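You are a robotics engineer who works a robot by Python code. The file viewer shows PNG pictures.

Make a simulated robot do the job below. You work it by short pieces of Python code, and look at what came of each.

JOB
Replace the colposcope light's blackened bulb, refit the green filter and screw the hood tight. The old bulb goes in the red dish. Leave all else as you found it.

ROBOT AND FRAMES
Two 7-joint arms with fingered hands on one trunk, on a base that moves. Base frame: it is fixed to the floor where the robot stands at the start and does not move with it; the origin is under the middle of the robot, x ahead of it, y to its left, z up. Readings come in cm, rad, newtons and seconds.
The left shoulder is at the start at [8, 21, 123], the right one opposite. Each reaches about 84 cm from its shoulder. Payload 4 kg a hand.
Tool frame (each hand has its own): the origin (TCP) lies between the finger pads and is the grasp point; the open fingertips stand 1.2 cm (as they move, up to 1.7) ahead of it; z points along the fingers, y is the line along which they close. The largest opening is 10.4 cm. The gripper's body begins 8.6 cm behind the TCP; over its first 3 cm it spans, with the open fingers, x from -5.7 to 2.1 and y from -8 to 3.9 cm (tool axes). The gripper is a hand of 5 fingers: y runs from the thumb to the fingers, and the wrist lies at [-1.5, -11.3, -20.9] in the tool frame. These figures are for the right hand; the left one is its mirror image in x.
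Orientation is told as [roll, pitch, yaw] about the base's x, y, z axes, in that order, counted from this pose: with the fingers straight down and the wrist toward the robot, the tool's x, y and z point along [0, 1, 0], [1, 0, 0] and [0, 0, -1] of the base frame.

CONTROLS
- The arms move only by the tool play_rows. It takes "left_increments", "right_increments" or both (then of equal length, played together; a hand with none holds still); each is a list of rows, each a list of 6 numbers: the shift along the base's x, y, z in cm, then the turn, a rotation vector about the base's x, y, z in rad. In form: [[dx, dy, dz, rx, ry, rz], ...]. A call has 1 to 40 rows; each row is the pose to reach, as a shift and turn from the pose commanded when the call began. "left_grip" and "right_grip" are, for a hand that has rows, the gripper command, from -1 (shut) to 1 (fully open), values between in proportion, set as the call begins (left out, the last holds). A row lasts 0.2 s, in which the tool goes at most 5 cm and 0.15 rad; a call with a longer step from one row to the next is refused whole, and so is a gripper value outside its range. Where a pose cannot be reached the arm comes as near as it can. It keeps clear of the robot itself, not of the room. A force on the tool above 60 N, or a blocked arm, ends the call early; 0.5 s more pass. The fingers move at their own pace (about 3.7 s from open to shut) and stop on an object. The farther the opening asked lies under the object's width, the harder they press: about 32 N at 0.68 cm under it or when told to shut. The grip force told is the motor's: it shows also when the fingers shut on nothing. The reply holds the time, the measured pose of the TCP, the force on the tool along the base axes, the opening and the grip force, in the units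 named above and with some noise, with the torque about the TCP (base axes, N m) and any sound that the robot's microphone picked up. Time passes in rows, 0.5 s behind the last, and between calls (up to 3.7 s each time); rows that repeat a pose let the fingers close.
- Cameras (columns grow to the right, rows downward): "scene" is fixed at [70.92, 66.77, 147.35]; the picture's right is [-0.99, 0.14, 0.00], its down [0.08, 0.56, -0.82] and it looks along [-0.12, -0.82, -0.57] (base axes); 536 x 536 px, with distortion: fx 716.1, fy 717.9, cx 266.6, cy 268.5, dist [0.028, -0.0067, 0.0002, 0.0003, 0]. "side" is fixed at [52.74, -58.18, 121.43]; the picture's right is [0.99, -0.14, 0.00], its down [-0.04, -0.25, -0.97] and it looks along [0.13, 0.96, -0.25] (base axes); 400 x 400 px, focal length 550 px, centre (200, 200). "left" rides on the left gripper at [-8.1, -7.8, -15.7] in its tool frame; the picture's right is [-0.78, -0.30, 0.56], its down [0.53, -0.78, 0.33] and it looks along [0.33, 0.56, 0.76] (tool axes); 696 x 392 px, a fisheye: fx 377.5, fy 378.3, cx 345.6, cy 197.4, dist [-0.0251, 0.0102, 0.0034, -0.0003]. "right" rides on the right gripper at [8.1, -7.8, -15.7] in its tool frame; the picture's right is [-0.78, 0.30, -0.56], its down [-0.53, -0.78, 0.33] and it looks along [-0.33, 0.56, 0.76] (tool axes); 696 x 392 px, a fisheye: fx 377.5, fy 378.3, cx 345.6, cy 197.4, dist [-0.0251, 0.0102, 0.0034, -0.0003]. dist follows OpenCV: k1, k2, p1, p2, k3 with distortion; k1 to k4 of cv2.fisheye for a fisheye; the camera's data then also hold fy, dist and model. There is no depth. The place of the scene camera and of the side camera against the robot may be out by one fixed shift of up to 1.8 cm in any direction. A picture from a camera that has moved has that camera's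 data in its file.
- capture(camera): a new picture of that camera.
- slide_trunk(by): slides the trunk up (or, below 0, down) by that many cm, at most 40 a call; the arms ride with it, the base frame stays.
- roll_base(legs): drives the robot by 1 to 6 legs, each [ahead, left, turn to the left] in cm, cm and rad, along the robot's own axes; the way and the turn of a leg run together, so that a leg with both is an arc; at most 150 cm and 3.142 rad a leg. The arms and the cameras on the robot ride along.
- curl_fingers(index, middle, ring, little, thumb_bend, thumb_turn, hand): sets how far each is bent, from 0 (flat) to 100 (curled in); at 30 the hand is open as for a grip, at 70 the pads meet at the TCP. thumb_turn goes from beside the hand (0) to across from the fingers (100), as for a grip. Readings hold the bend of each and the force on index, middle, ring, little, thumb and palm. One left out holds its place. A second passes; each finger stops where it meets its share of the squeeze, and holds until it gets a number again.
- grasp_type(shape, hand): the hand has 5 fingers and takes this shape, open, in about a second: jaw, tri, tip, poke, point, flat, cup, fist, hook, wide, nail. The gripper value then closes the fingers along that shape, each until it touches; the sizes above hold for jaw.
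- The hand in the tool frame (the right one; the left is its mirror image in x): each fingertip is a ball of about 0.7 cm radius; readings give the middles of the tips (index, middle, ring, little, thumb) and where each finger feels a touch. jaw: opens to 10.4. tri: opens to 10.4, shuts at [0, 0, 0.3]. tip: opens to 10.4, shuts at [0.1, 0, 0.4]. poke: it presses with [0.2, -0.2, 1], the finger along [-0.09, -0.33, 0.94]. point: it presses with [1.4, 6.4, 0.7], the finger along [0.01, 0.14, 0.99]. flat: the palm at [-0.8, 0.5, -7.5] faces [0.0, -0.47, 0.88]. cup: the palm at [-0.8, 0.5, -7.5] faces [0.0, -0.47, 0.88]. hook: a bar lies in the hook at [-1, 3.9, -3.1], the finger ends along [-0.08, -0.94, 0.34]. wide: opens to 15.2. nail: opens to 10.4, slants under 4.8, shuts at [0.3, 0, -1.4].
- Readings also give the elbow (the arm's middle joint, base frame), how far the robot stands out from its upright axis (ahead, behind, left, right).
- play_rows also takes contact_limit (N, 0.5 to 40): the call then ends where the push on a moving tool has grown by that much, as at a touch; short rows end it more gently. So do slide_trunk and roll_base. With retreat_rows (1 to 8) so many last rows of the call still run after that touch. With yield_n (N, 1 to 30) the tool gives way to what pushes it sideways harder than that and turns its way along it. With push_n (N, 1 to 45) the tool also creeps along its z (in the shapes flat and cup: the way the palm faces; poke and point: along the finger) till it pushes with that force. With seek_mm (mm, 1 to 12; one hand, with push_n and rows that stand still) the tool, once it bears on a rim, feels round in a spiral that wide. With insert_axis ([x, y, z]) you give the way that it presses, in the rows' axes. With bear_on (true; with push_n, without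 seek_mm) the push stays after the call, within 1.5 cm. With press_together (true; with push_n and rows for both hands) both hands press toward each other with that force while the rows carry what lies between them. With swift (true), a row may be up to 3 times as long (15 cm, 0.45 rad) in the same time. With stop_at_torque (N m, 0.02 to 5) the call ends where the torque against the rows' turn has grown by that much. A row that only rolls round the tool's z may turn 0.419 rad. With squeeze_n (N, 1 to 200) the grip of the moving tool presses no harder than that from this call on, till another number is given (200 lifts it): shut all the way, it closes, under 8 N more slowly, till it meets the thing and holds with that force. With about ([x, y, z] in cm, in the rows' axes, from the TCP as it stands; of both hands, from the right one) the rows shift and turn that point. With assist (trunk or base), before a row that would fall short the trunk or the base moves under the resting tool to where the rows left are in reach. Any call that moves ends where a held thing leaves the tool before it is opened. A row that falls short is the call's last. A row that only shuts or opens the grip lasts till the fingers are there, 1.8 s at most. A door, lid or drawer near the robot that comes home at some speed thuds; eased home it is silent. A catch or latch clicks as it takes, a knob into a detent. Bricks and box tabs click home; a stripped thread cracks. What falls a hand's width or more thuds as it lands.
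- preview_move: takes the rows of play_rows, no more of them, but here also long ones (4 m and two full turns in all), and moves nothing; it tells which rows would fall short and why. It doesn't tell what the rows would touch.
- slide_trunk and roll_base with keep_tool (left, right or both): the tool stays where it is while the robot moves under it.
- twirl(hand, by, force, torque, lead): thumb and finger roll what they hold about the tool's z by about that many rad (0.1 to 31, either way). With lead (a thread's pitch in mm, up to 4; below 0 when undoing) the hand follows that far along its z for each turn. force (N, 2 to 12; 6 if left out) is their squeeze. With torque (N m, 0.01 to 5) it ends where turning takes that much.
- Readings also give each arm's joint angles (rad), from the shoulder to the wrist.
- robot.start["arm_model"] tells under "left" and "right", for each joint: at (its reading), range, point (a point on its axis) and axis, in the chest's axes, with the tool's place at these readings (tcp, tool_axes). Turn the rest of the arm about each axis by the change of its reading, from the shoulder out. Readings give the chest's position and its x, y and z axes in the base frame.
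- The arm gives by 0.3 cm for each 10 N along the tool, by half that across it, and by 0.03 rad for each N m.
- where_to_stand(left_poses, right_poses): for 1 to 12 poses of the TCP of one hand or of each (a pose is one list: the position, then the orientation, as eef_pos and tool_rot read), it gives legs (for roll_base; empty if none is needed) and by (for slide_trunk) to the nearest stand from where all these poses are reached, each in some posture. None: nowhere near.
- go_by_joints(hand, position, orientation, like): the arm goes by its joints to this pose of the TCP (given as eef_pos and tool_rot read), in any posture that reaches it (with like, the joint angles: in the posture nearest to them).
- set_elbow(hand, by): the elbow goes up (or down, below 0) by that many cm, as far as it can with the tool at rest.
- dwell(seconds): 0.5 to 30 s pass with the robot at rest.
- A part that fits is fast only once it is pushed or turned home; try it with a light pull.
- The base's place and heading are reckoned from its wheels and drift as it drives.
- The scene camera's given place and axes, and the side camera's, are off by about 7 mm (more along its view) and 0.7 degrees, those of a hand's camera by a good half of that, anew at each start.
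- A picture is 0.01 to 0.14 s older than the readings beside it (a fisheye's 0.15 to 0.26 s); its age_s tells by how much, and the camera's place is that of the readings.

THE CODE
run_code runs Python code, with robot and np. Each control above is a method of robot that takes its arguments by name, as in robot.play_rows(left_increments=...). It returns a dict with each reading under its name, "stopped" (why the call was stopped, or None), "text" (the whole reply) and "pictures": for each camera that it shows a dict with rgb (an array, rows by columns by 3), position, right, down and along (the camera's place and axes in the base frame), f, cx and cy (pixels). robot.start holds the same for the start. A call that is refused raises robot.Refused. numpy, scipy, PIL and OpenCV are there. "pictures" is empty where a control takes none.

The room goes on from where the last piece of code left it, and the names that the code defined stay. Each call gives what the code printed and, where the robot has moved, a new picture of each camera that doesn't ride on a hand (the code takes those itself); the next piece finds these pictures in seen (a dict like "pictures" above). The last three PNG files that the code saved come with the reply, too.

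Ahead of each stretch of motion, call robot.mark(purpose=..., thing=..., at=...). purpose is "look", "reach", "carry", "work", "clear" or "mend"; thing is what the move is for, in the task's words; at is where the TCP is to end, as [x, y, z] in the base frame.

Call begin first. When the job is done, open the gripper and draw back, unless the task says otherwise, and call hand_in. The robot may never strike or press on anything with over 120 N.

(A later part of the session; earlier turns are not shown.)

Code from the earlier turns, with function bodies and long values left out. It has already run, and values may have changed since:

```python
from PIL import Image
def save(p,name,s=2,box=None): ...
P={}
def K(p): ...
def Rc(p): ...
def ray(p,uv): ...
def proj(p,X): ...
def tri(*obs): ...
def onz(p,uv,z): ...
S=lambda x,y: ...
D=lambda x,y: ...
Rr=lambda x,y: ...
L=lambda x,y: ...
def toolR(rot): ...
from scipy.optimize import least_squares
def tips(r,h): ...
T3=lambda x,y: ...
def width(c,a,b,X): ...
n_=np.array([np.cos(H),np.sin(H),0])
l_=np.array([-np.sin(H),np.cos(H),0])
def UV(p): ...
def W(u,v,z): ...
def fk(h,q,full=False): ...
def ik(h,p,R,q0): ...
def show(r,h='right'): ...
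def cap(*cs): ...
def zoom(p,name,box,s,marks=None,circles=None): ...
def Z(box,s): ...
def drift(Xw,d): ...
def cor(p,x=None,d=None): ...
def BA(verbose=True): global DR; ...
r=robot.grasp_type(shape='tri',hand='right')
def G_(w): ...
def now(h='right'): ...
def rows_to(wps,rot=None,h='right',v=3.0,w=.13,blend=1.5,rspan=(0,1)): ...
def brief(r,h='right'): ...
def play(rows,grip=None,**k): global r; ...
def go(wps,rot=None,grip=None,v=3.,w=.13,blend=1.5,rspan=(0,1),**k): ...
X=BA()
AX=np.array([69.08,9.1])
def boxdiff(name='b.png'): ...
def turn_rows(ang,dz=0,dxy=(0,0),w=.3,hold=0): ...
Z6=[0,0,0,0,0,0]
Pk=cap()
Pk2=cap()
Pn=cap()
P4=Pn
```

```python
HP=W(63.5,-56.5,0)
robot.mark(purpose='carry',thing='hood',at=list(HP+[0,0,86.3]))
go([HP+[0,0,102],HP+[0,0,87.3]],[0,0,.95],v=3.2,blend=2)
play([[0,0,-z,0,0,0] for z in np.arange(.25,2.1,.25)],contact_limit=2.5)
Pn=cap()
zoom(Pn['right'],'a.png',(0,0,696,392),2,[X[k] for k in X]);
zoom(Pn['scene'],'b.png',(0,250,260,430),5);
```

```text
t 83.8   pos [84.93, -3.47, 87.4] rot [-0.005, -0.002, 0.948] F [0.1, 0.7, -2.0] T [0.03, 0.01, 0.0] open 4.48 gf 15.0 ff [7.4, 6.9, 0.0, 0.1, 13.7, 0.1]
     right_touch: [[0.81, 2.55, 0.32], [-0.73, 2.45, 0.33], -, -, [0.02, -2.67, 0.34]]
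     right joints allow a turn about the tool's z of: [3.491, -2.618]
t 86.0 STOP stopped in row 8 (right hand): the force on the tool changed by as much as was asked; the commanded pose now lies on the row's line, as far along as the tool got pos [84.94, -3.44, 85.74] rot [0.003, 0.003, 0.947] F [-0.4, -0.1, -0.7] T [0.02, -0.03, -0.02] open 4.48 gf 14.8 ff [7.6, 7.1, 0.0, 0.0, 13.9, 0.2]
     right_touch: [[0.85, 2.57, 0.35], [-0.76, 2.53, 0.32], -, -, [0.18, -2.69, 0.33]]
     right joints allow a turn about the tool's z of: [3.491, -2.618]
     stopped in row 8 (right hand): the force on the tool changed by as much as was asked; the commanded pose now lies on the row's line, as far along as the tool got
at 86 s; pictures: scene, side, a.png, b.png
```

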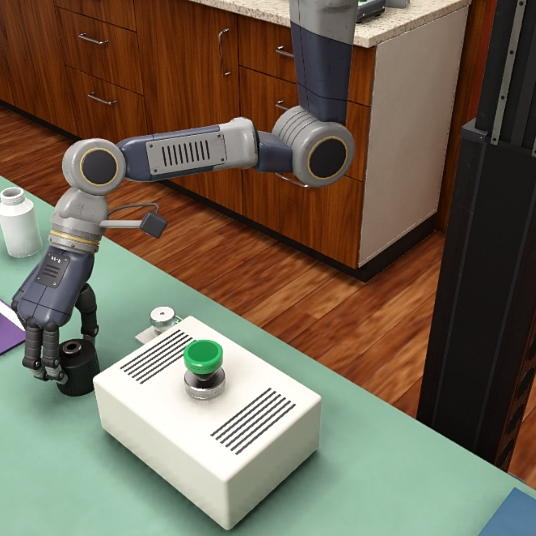

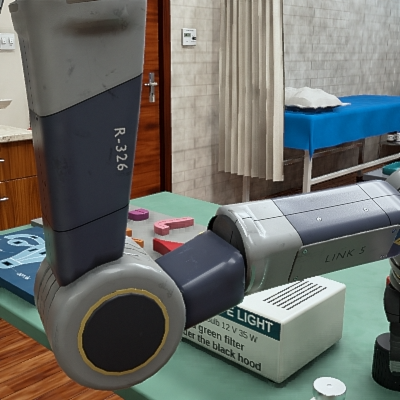

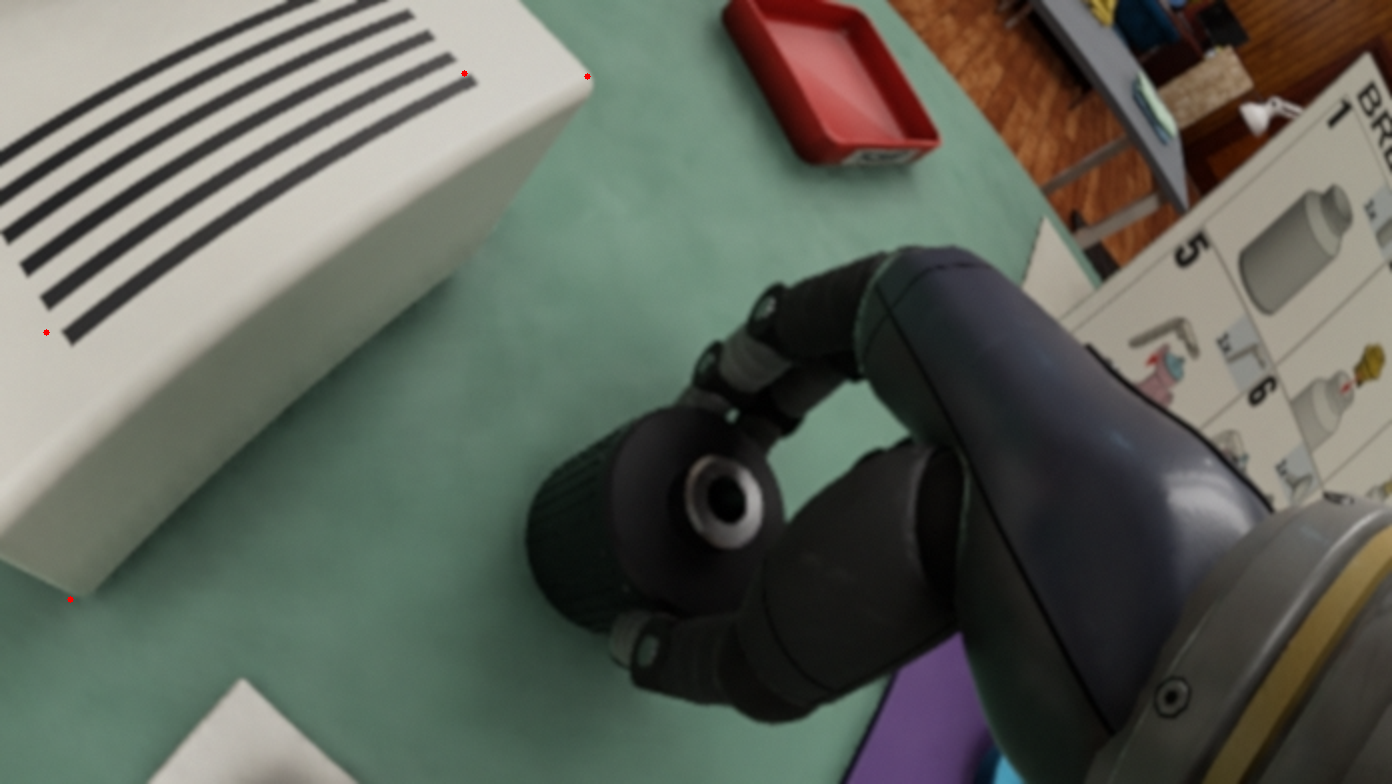

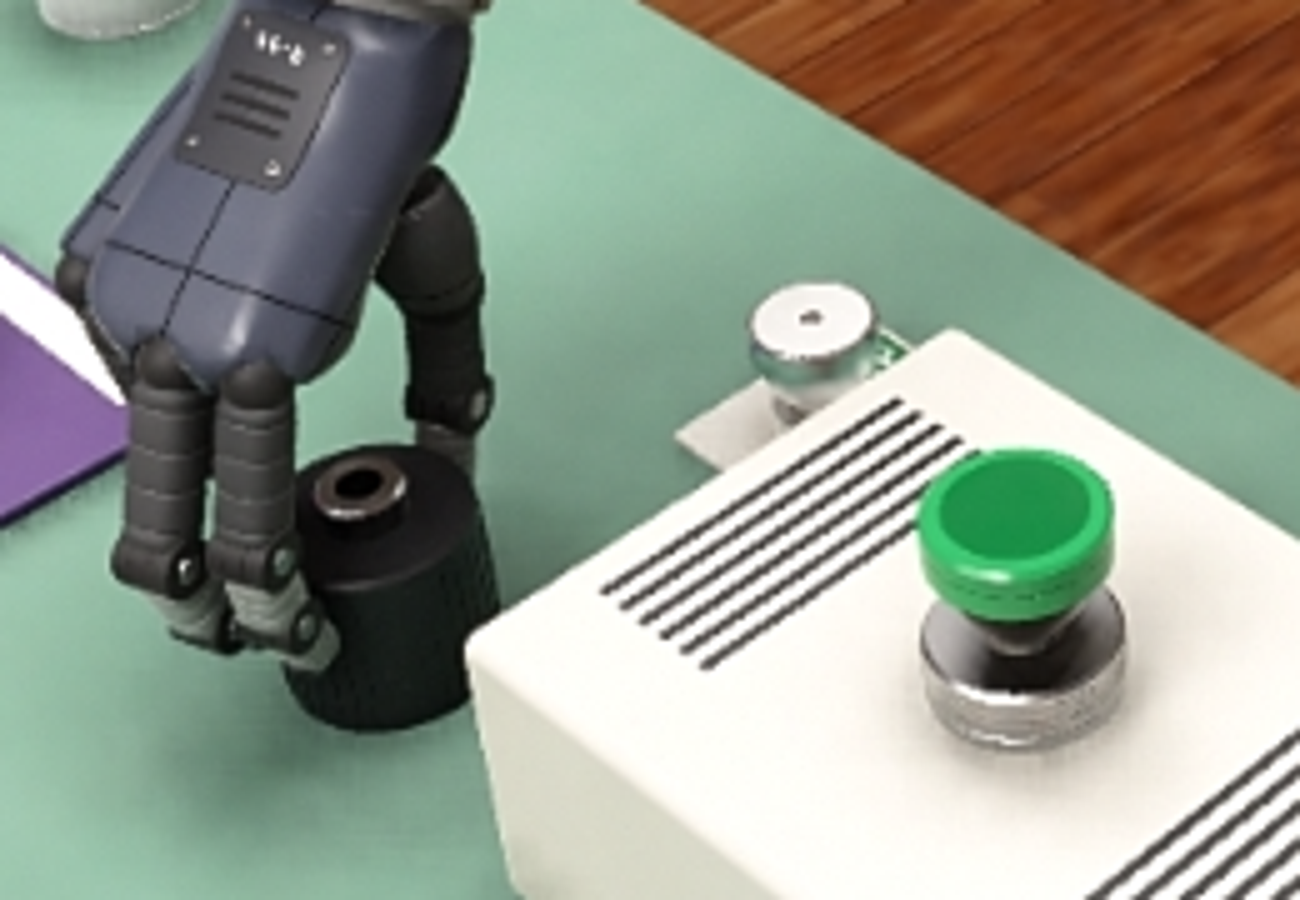

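```python
rH=r;PH=Pn
zs=Z((215,195),10)
print('filter top',tri((cor(P4['side']),zs(365,487)),(cor(Pn['scene']),Z((0,250),5)(1015,512))))
def zax(p,uv,xy=None):
    o,d=ray(cor(p),uv);xy=AX if xy is None else np.array(xy);t=(xy-o[:2])@d[:2]/(d[:2]@d[:2]);return (o+t*d).round(2)
print([zax(P4['side'],zs(*u)) for u in [(365,487),(363,575),(360,735),(358,835)]])
robot.mark(purpose='clear',thing='hood',at=[84.9,-3.4,99])
play([Z6]*2,grip=G_(6.8))
robot.mark(purpose='reach',thing='green filter',at=[69.15,9.1,95.4])
go([[84.94,-3.44,100],[69.15,9.1,100],[69.15,9.1,98.2]],[0,0,-.2],v=3.2,blend=1.5,rspan=(.2,.95))
Pn=cap();P5=Pn;r5=r
zoom(Pn['right'],'a.png',(100,130,450,392),4,[X[k] for k in X],[(np.r_[AX,95.55],2.05),(np.r_[AX,90.75],2.2)]);
def two(Pn,name='b.png',marks=None,circles=None): Image.fromarray(np.hstack([zoom(Pn['side'],None,(205,190,300,300),8,marks,circles),zoom(Pn['scene'],None,(150,300,255,410),8,marks,circles)])).save(name)
two(Pn,circles=[(np.r_[AX,95.55],2.05),(np.r_[AX,90.75],2.2)])
```

```text
filter top (array([69.1 ,  9.2 , 95.69]), [0.01, 0.01])
[array([69.07,  9.1 , 95.73]), array([69.07,  9.1 , 94.47]), array([69.1 ,  9.1 , 92.17]), array([69.11,  9.09, 90.7 ])]
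t 87.7   pos [84.9, -3.52, 85.74] rot [0.005, 0.003, 0.947] F [-0.7, 0.0, -0.2] T [0.03, 0.0, 0.01] open 6.87 gf 0.1 ff [0.0, 0.0, 0.0, 0.0, 0.0, 0.0]
     right_mean force: [0.16, 0.13, 0.01]
     right joints allow a turn about the tool's z of: [3.491, -2.618]
t 91.1   pos [69.16, 9.15, 98.16] rot [-0.007, -0.001, -0.201] F [-0.5, 0.0, -0.6] T [-0.01, 0.0, 0.0] open 6.87 gf 0.1 ff [0.1, 0.0, 0.0, 0.1, 0.0, 0.0]
     right joints allow a turn about the tool's z of: [0.175, -4.887]
at 91 s; pictures: scene, side, a.png, b.png
```

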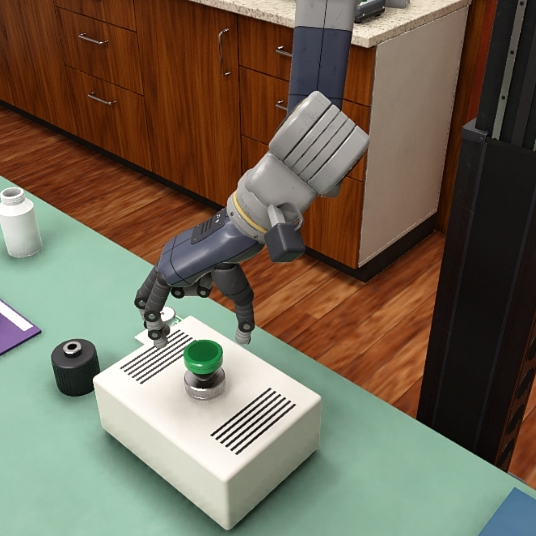

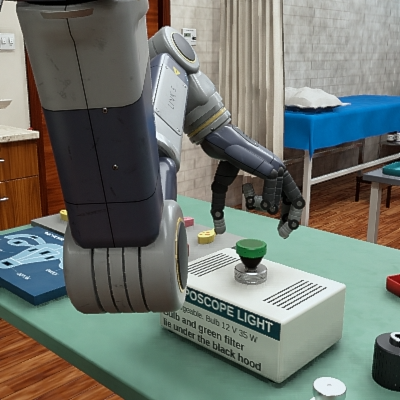

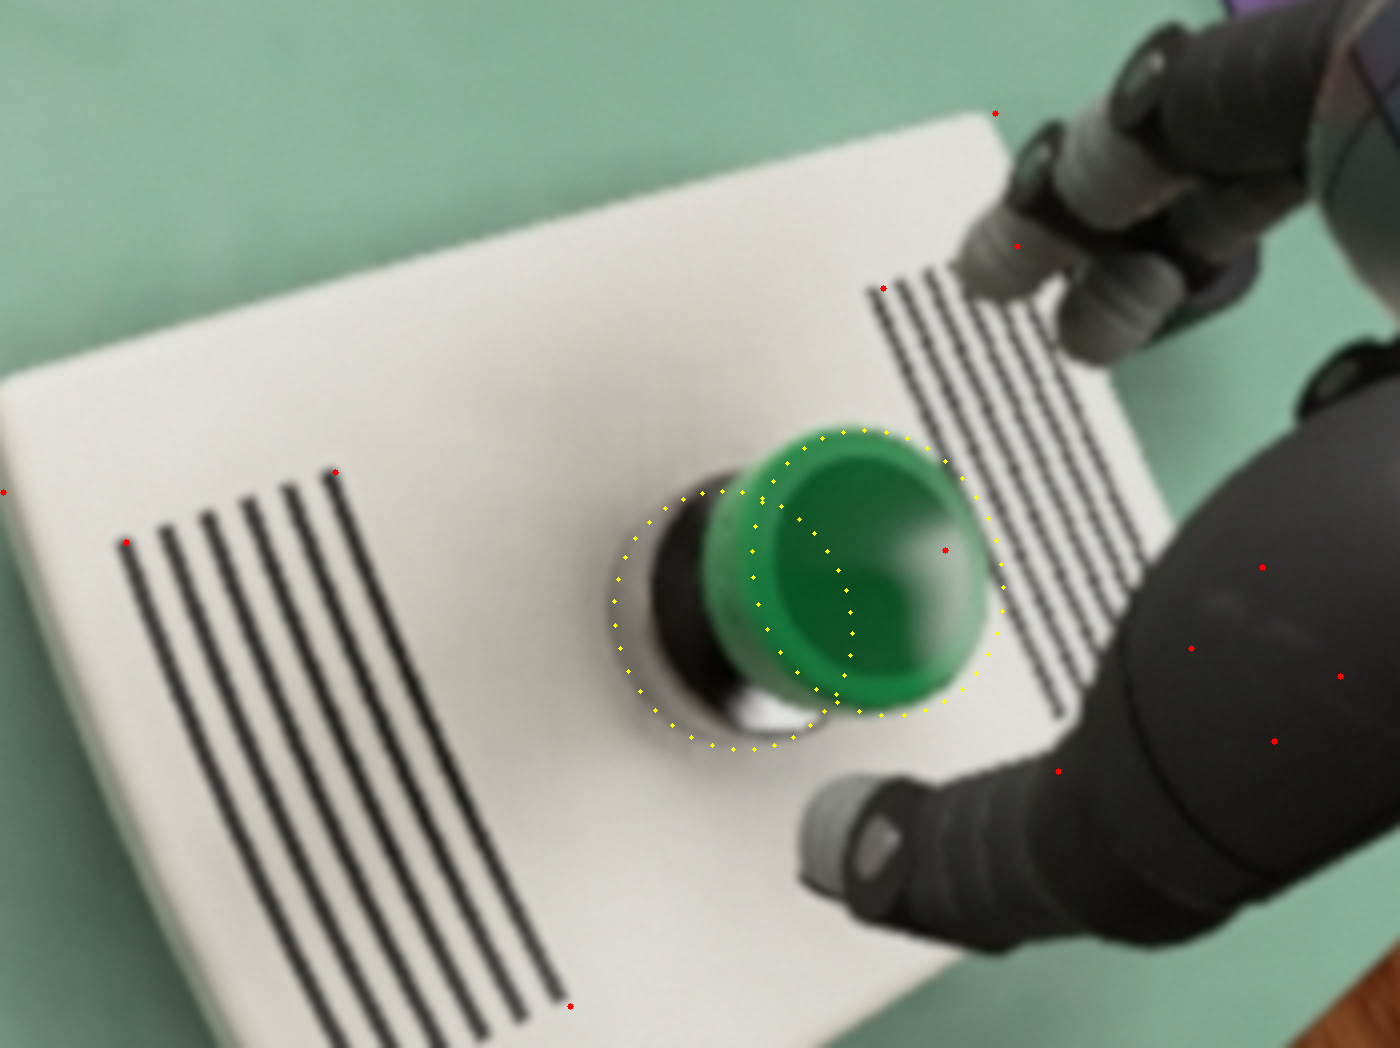

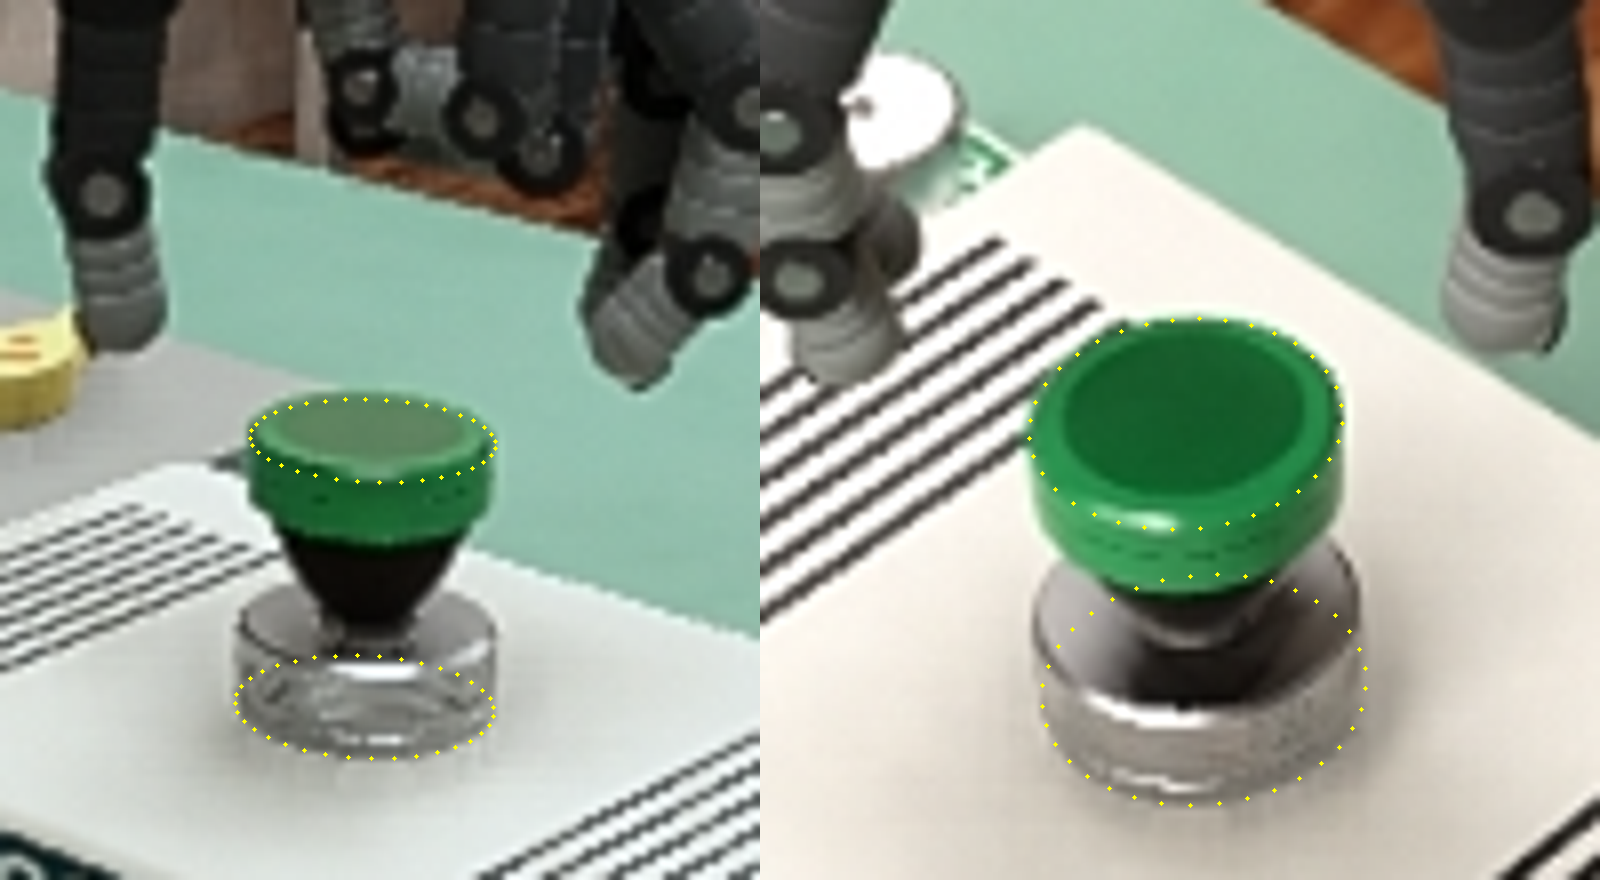

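```python
ZS=Z((205,190),8);ZC=lambda x,y:Z((150,300),8)(x-760,y);ZR=Z((100,130),4)
print(tri((cor(Pn['side']),ZS(122,310)),(cor(Pn['scene']),ZC(1502,305))),tips(r,'right').round(2))
def offs(p,obs):
    q=cor(p)
    def f(d):
        qq=dict(q);qq['position']=q['position']+d;return np.concatenate([proj(qq,X[k] if isinstance(k,str) else k)-uv for k,uv in obs])
    s=least_squares(f,np.zeros(3));return s.x.round(2),s.fun.round(1)
print(offs(Pn['right'],[('v2',ZR(124,541)),('v4',ZR(329,471)),('v3',ZR(561,1001)),('v7',ZR(873,289))]))
print(onz(cor(Pn['right']),ZR(870,567),95.7))
```

```text
(array([64.96,  9.97, 97.73]), [0.02, 0.02]) [[ 73.42   9.21  97.83]
 [ 72.97   7.46  97.8 ]
 [ 67.97   6.86 103.64]
 [ 67.62   5.8  104.47]
 [ 65.03   9.93  97.81]]
(array([-0.06, -0.07,  0.3 ]), array([-0.2, -0. ,  0.1,  0. ,  0.1, -0.1,  0.1,  0.1]))
[69.02  9.4  95.7 ]
at 91 s; pictures: none, as the robot has not moved
```

```python
go([[69.08,9.03,95.4]],[0,0,-.2],grip=G_(5.4),v=1.2)
play([Z6]*2,grip=-1,squeeze_n=8)
Pn=cap();PF=Pn;rF=r
zoom(Pn['right'],'a.png',(100,130,450,392),4);two(Pn)
```

```text
t 92.3   pos [69.24, 9.05, 95.21] rot [0.0, -0.001, -0.2] F [-0.8, 0.4, 0.8] T [0.0, -0.01, -0.02] open 5.34 gf 0.1 ff [0.0, 0.0, 0.0, 0.0, 0.0, 0.1]
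     right joints allow a turn about the tool's z of: [2.269, -4.887]
t 94.2   pos [69.27, 9.06, 95.24] rot [0.0, -0.001, -0.2] F [-0.3, 1.4, -0.5] T [-0.03, -0.02, -0.03] open 3.4 gf 6.2 ff [3.7, 2.0, 0.0, 0.0, 5.6, 0.1]
     right_mean force: [0.2, -0.26, 0.02]
     right_touch: [[0.77, 1.88, 0.45], [-0.63, 1.8, 0.43], -, -, [0.04, -2.04, 0.29]]
     right joints allow a turn about the tool's z of: [2.269, -4.887]
at 94 s; pictures: scene, side, a.png, b.png
```

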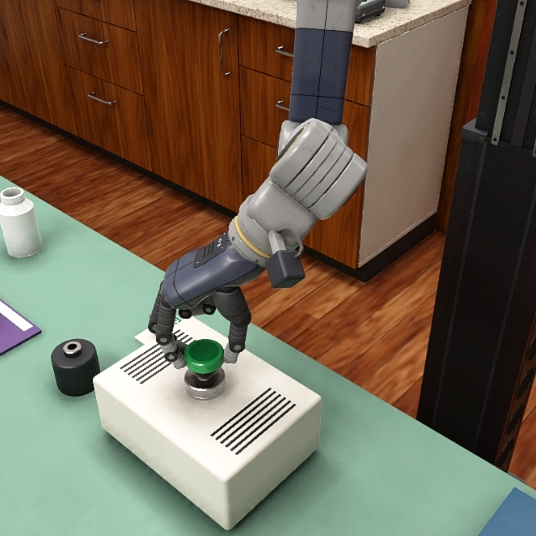

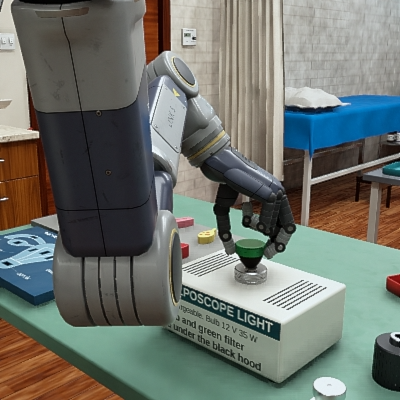

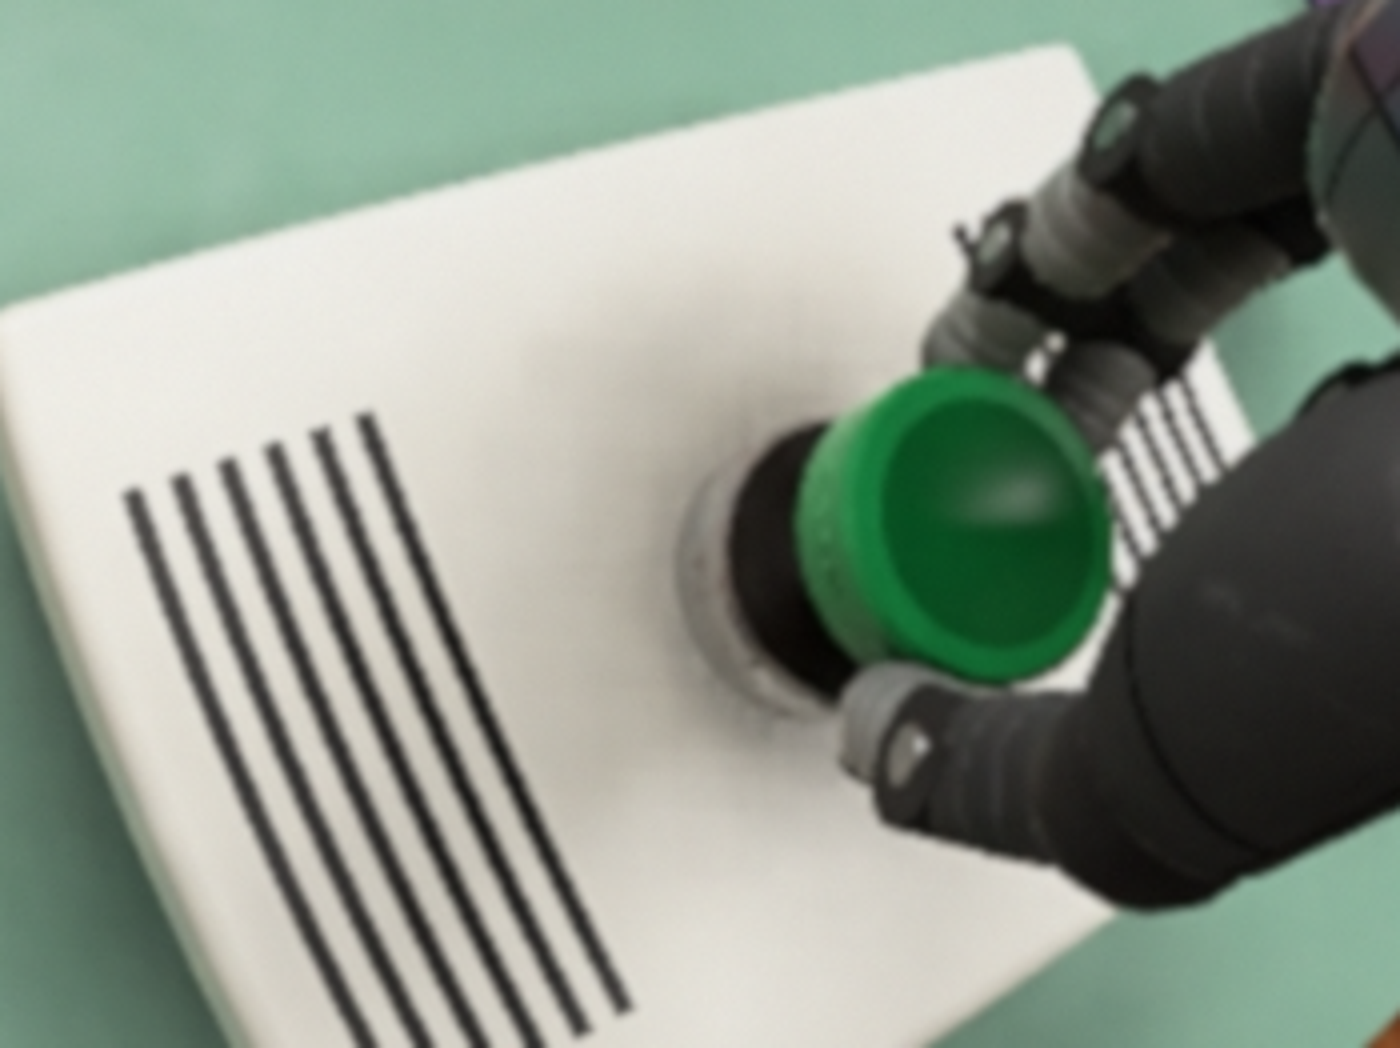

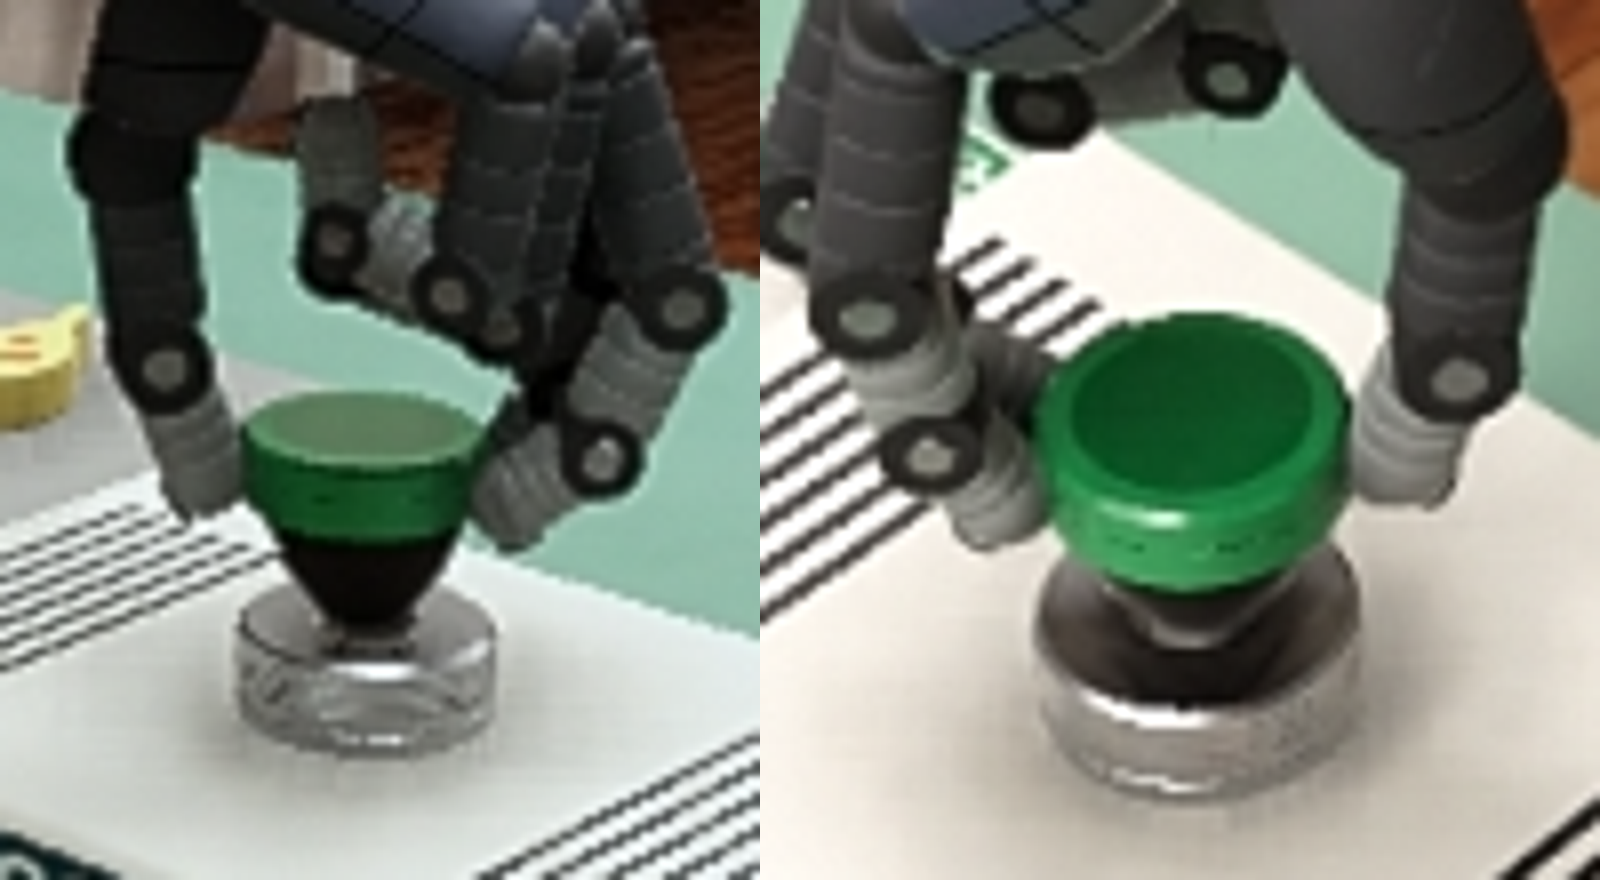

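```python
FP=np.r_[AX,0]-2.6*n_-6.0*l_
robot.mark(purpose='carry',thing='green filter',at=list(FP+[0,0,91.9]))
play([[0,0,z,0,0,0] for z in [.3,.8,1.5,2.2]],contact_limit=5)
if not r['stopped']:
    go([FP+[0,0,98],FP+[0,0,92.7]],[0,0,-.2],v=2.2,blend=1)
    play([[0,0,-z,0,0,0] for z in np.arange(.2,1.7,.2)],contact_limit=2)
Pn=cap()
zoom(Pn['right'],'a.png',(100,130,450,392),4)
Image.fromarray(np.hstack([zoom(Pn['side'],None,(220,215,315,325),8),zoom(Pn['scene'],None,(135,300,240,410),8)])).save('b.png')
```

```text
t 95.6   pos [69.13, 9.05, 97.54] rot [0.0, -0.001, -0.2] F [0.2, 0.5, 0.0] T [-0.02, 0.02, 0.01] open 3.36 gf 6.6 ff [3.5, 2.2, 0.0, 0.1, 5.7, 0.0]
     right_touch: [[0.81, 1.84, 0.42], [-0.65, 1.8, 0.43], -, -, [-0.05, -2.2, 0.33]]
     right joints allow a turn about the tool's z of: [0.175, -4.887]
t 97.5   pos [70.73, 2.84, 92.67] rot [0.0, -0.001, -0.201] F [0.5, 0.5, 0.0] T [0.0, 0.02, -0.02] open 3.31 gf 8.2 ff [5.1, 3.2, 0.0, 0.1, 8.2, 0.0]
     right_touch: [[0.84, 1.97, 0.36], [-0.64, 1.69, 0.31], -, -, [-0.03, -2.16, 0.28]]
     right joints allow a turn about the tool's z of: [0.524, -4.887]
t 99.1 STOP stopped in row 5 (right hand): the force on the tool changed by as much as was asked; the commanded pose now lies on the row's line, as far along as the tool got pos [70.85, 2.84, 92.07] rot [0.0, -0.001, -0.2] F [0.4, 0.2, 0.5] T [-0.03, -0.05, 0.0] open 3.47 gf 7.2 ff [5.5, 3.0, 0.1, 0.0, 7.7, 0.1]
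     right_touch: [[0.81, 1.87, 0.47], [-0.71, 1.69, 0.31], -, -, [-0.05, -2.21, 0.34]]
     right joints allow a turn about the tool's z of: [0.524, -4.887]
     stopped in row 5 (right hand): the force on the tool changed by as much as was asked; the commanded pose now lies on the row's line, as far along as the tool got
at 99 s; pictures: scene, side, a.png, b.png
```

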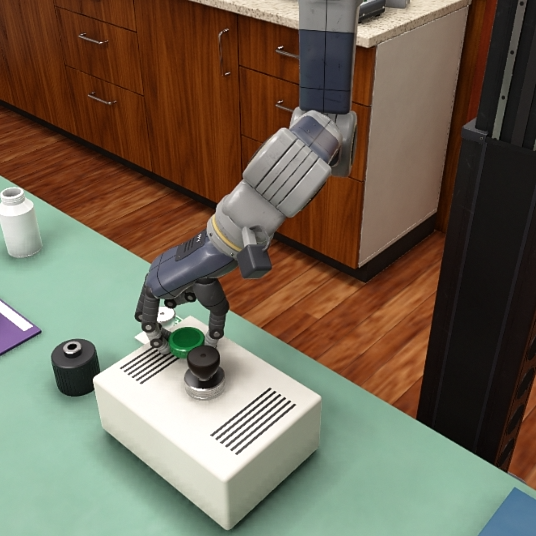

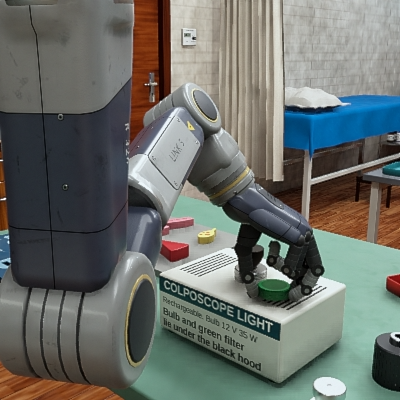

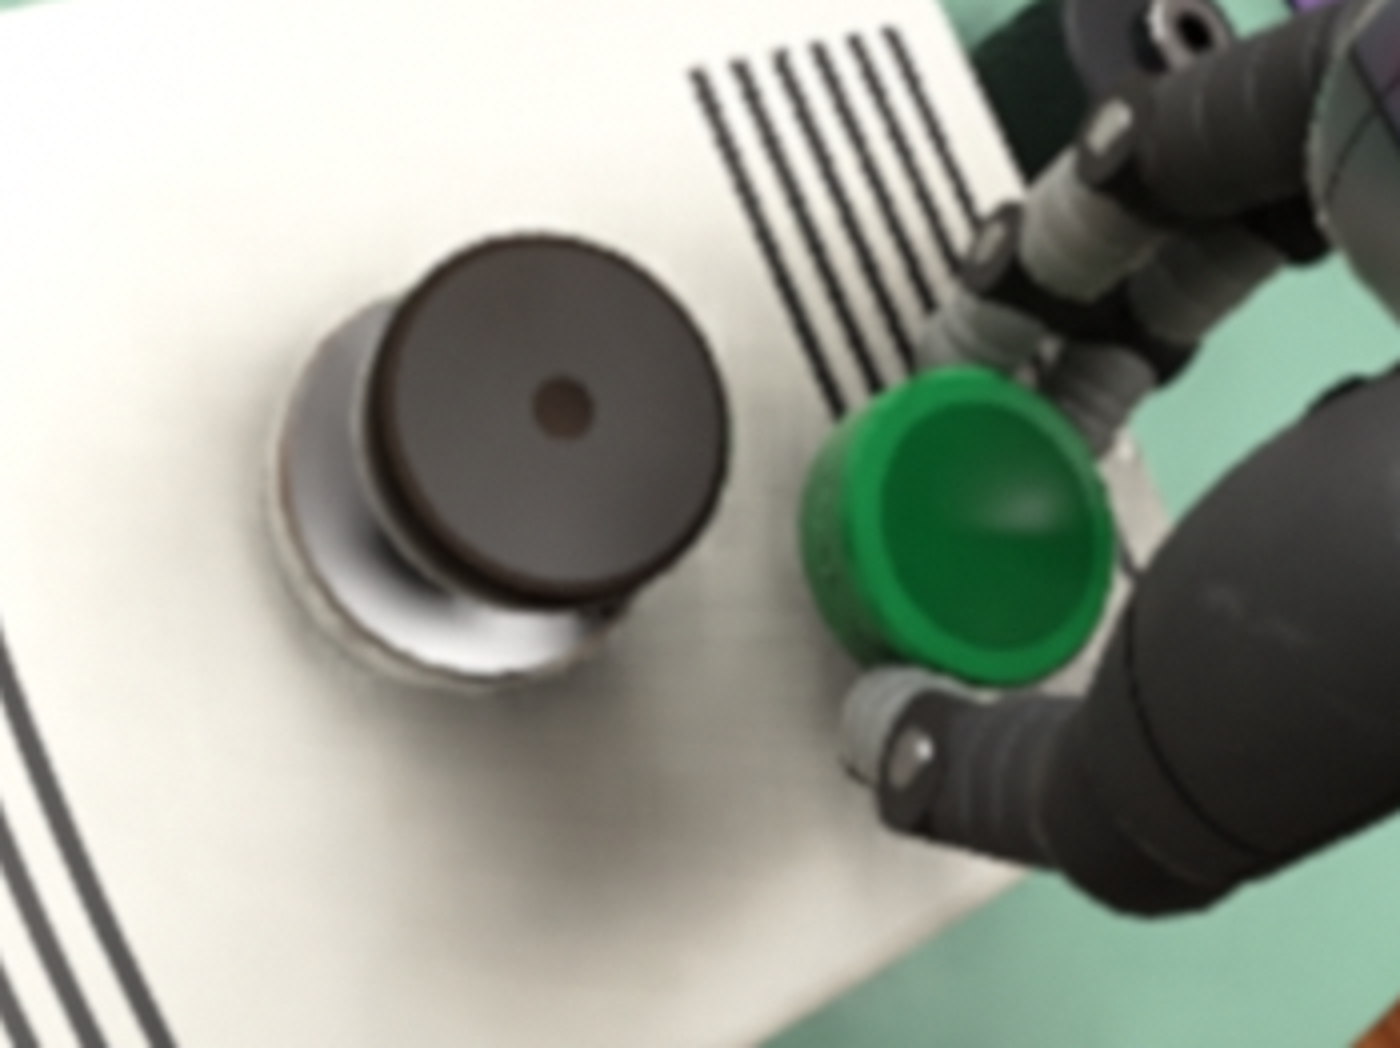

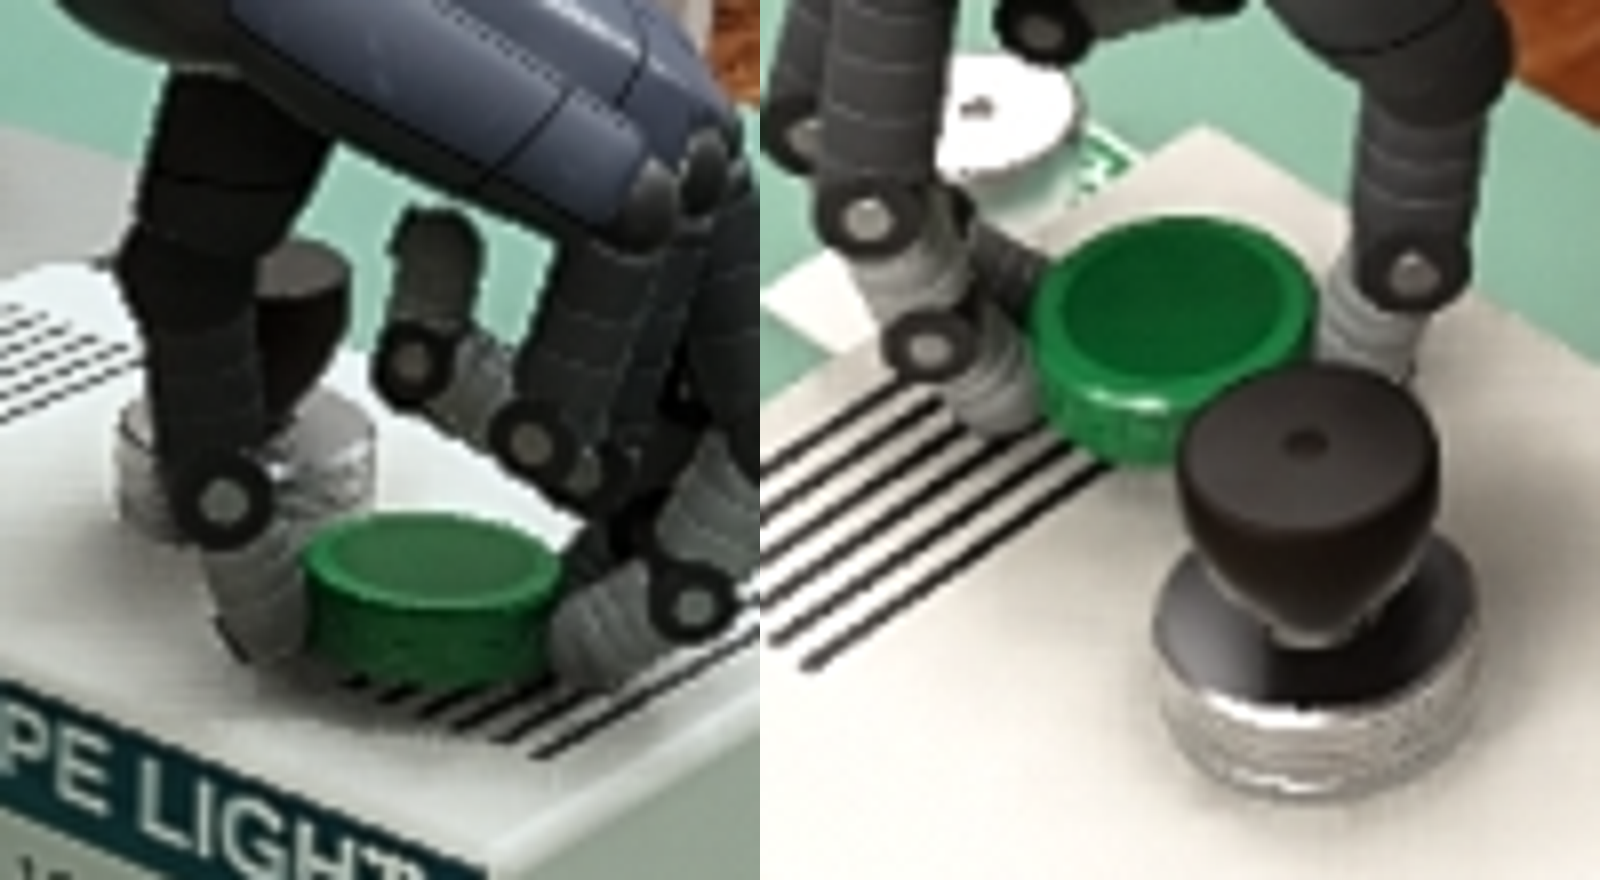

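```python
P6=Pn;r6=r
print('bulb top',tri((cor(Pn['right']),ZR(563,408)),(cor(Pn['scene']),Z((135,300),8)(1305-760,440))),zax(Pn['scene'],Z((135,300),8)(1305-760,440)))
robot.mark(purpose='clear',thing='green filter',at=[70.85,2.84,97.5])
play([Z6,[0,0,.05,0,0,0],[0,0,.1,0,0,0]],grip=G_(5.4))
robot.mark(purpose='reach',thing='blackened bulb',at=[69.2,9.1,95.0])
go([[70.85,2.84,98],[69.2,9.1,98],[69.2,9.1,95.15]],[0,0,-.2],v=2.2,blend=.9)
Pn=cap();P7=Pn;r7=r
zoom(Pn['right'],'a.png',(100,130,450,392),4);two(Pn,marks=tips(r,'right')[[0,1,4]])
```

```text
bulb top (array([69.1 ,  9.29, 95.39]), [0.03, 0.03]) [69.12  9.1  95.24]
t 101.0   pos [70.66, 2.8, 92.21] rot [0.0, -0.001, -0.2] F [-0.8, -0.3, 0.8] T [-0.01, -0.01, -0.02] open 5.4 gf 0.1 ff [0.0, 0.1, 0.1, 0.0, 0.0, 0.0]
     right joints allow a turn about the tool's z of: [0.524, -4.887]
t 103.4   pos [69.22, 9.27, 95.04] rot [0.0, -0.001, -0.2] F [0.4, 0.6, -0.4] T [0.02, 0.0, -0.04] open 5.4 gf 0.0 ff [0.1, 0.0, 0.1, 0.0, 0.1, 0.1]
     right joints allow a turn about the tool's z of: [0.349, -4.887]
at 103 s; pictures: scene, side, a.png, b.png
```

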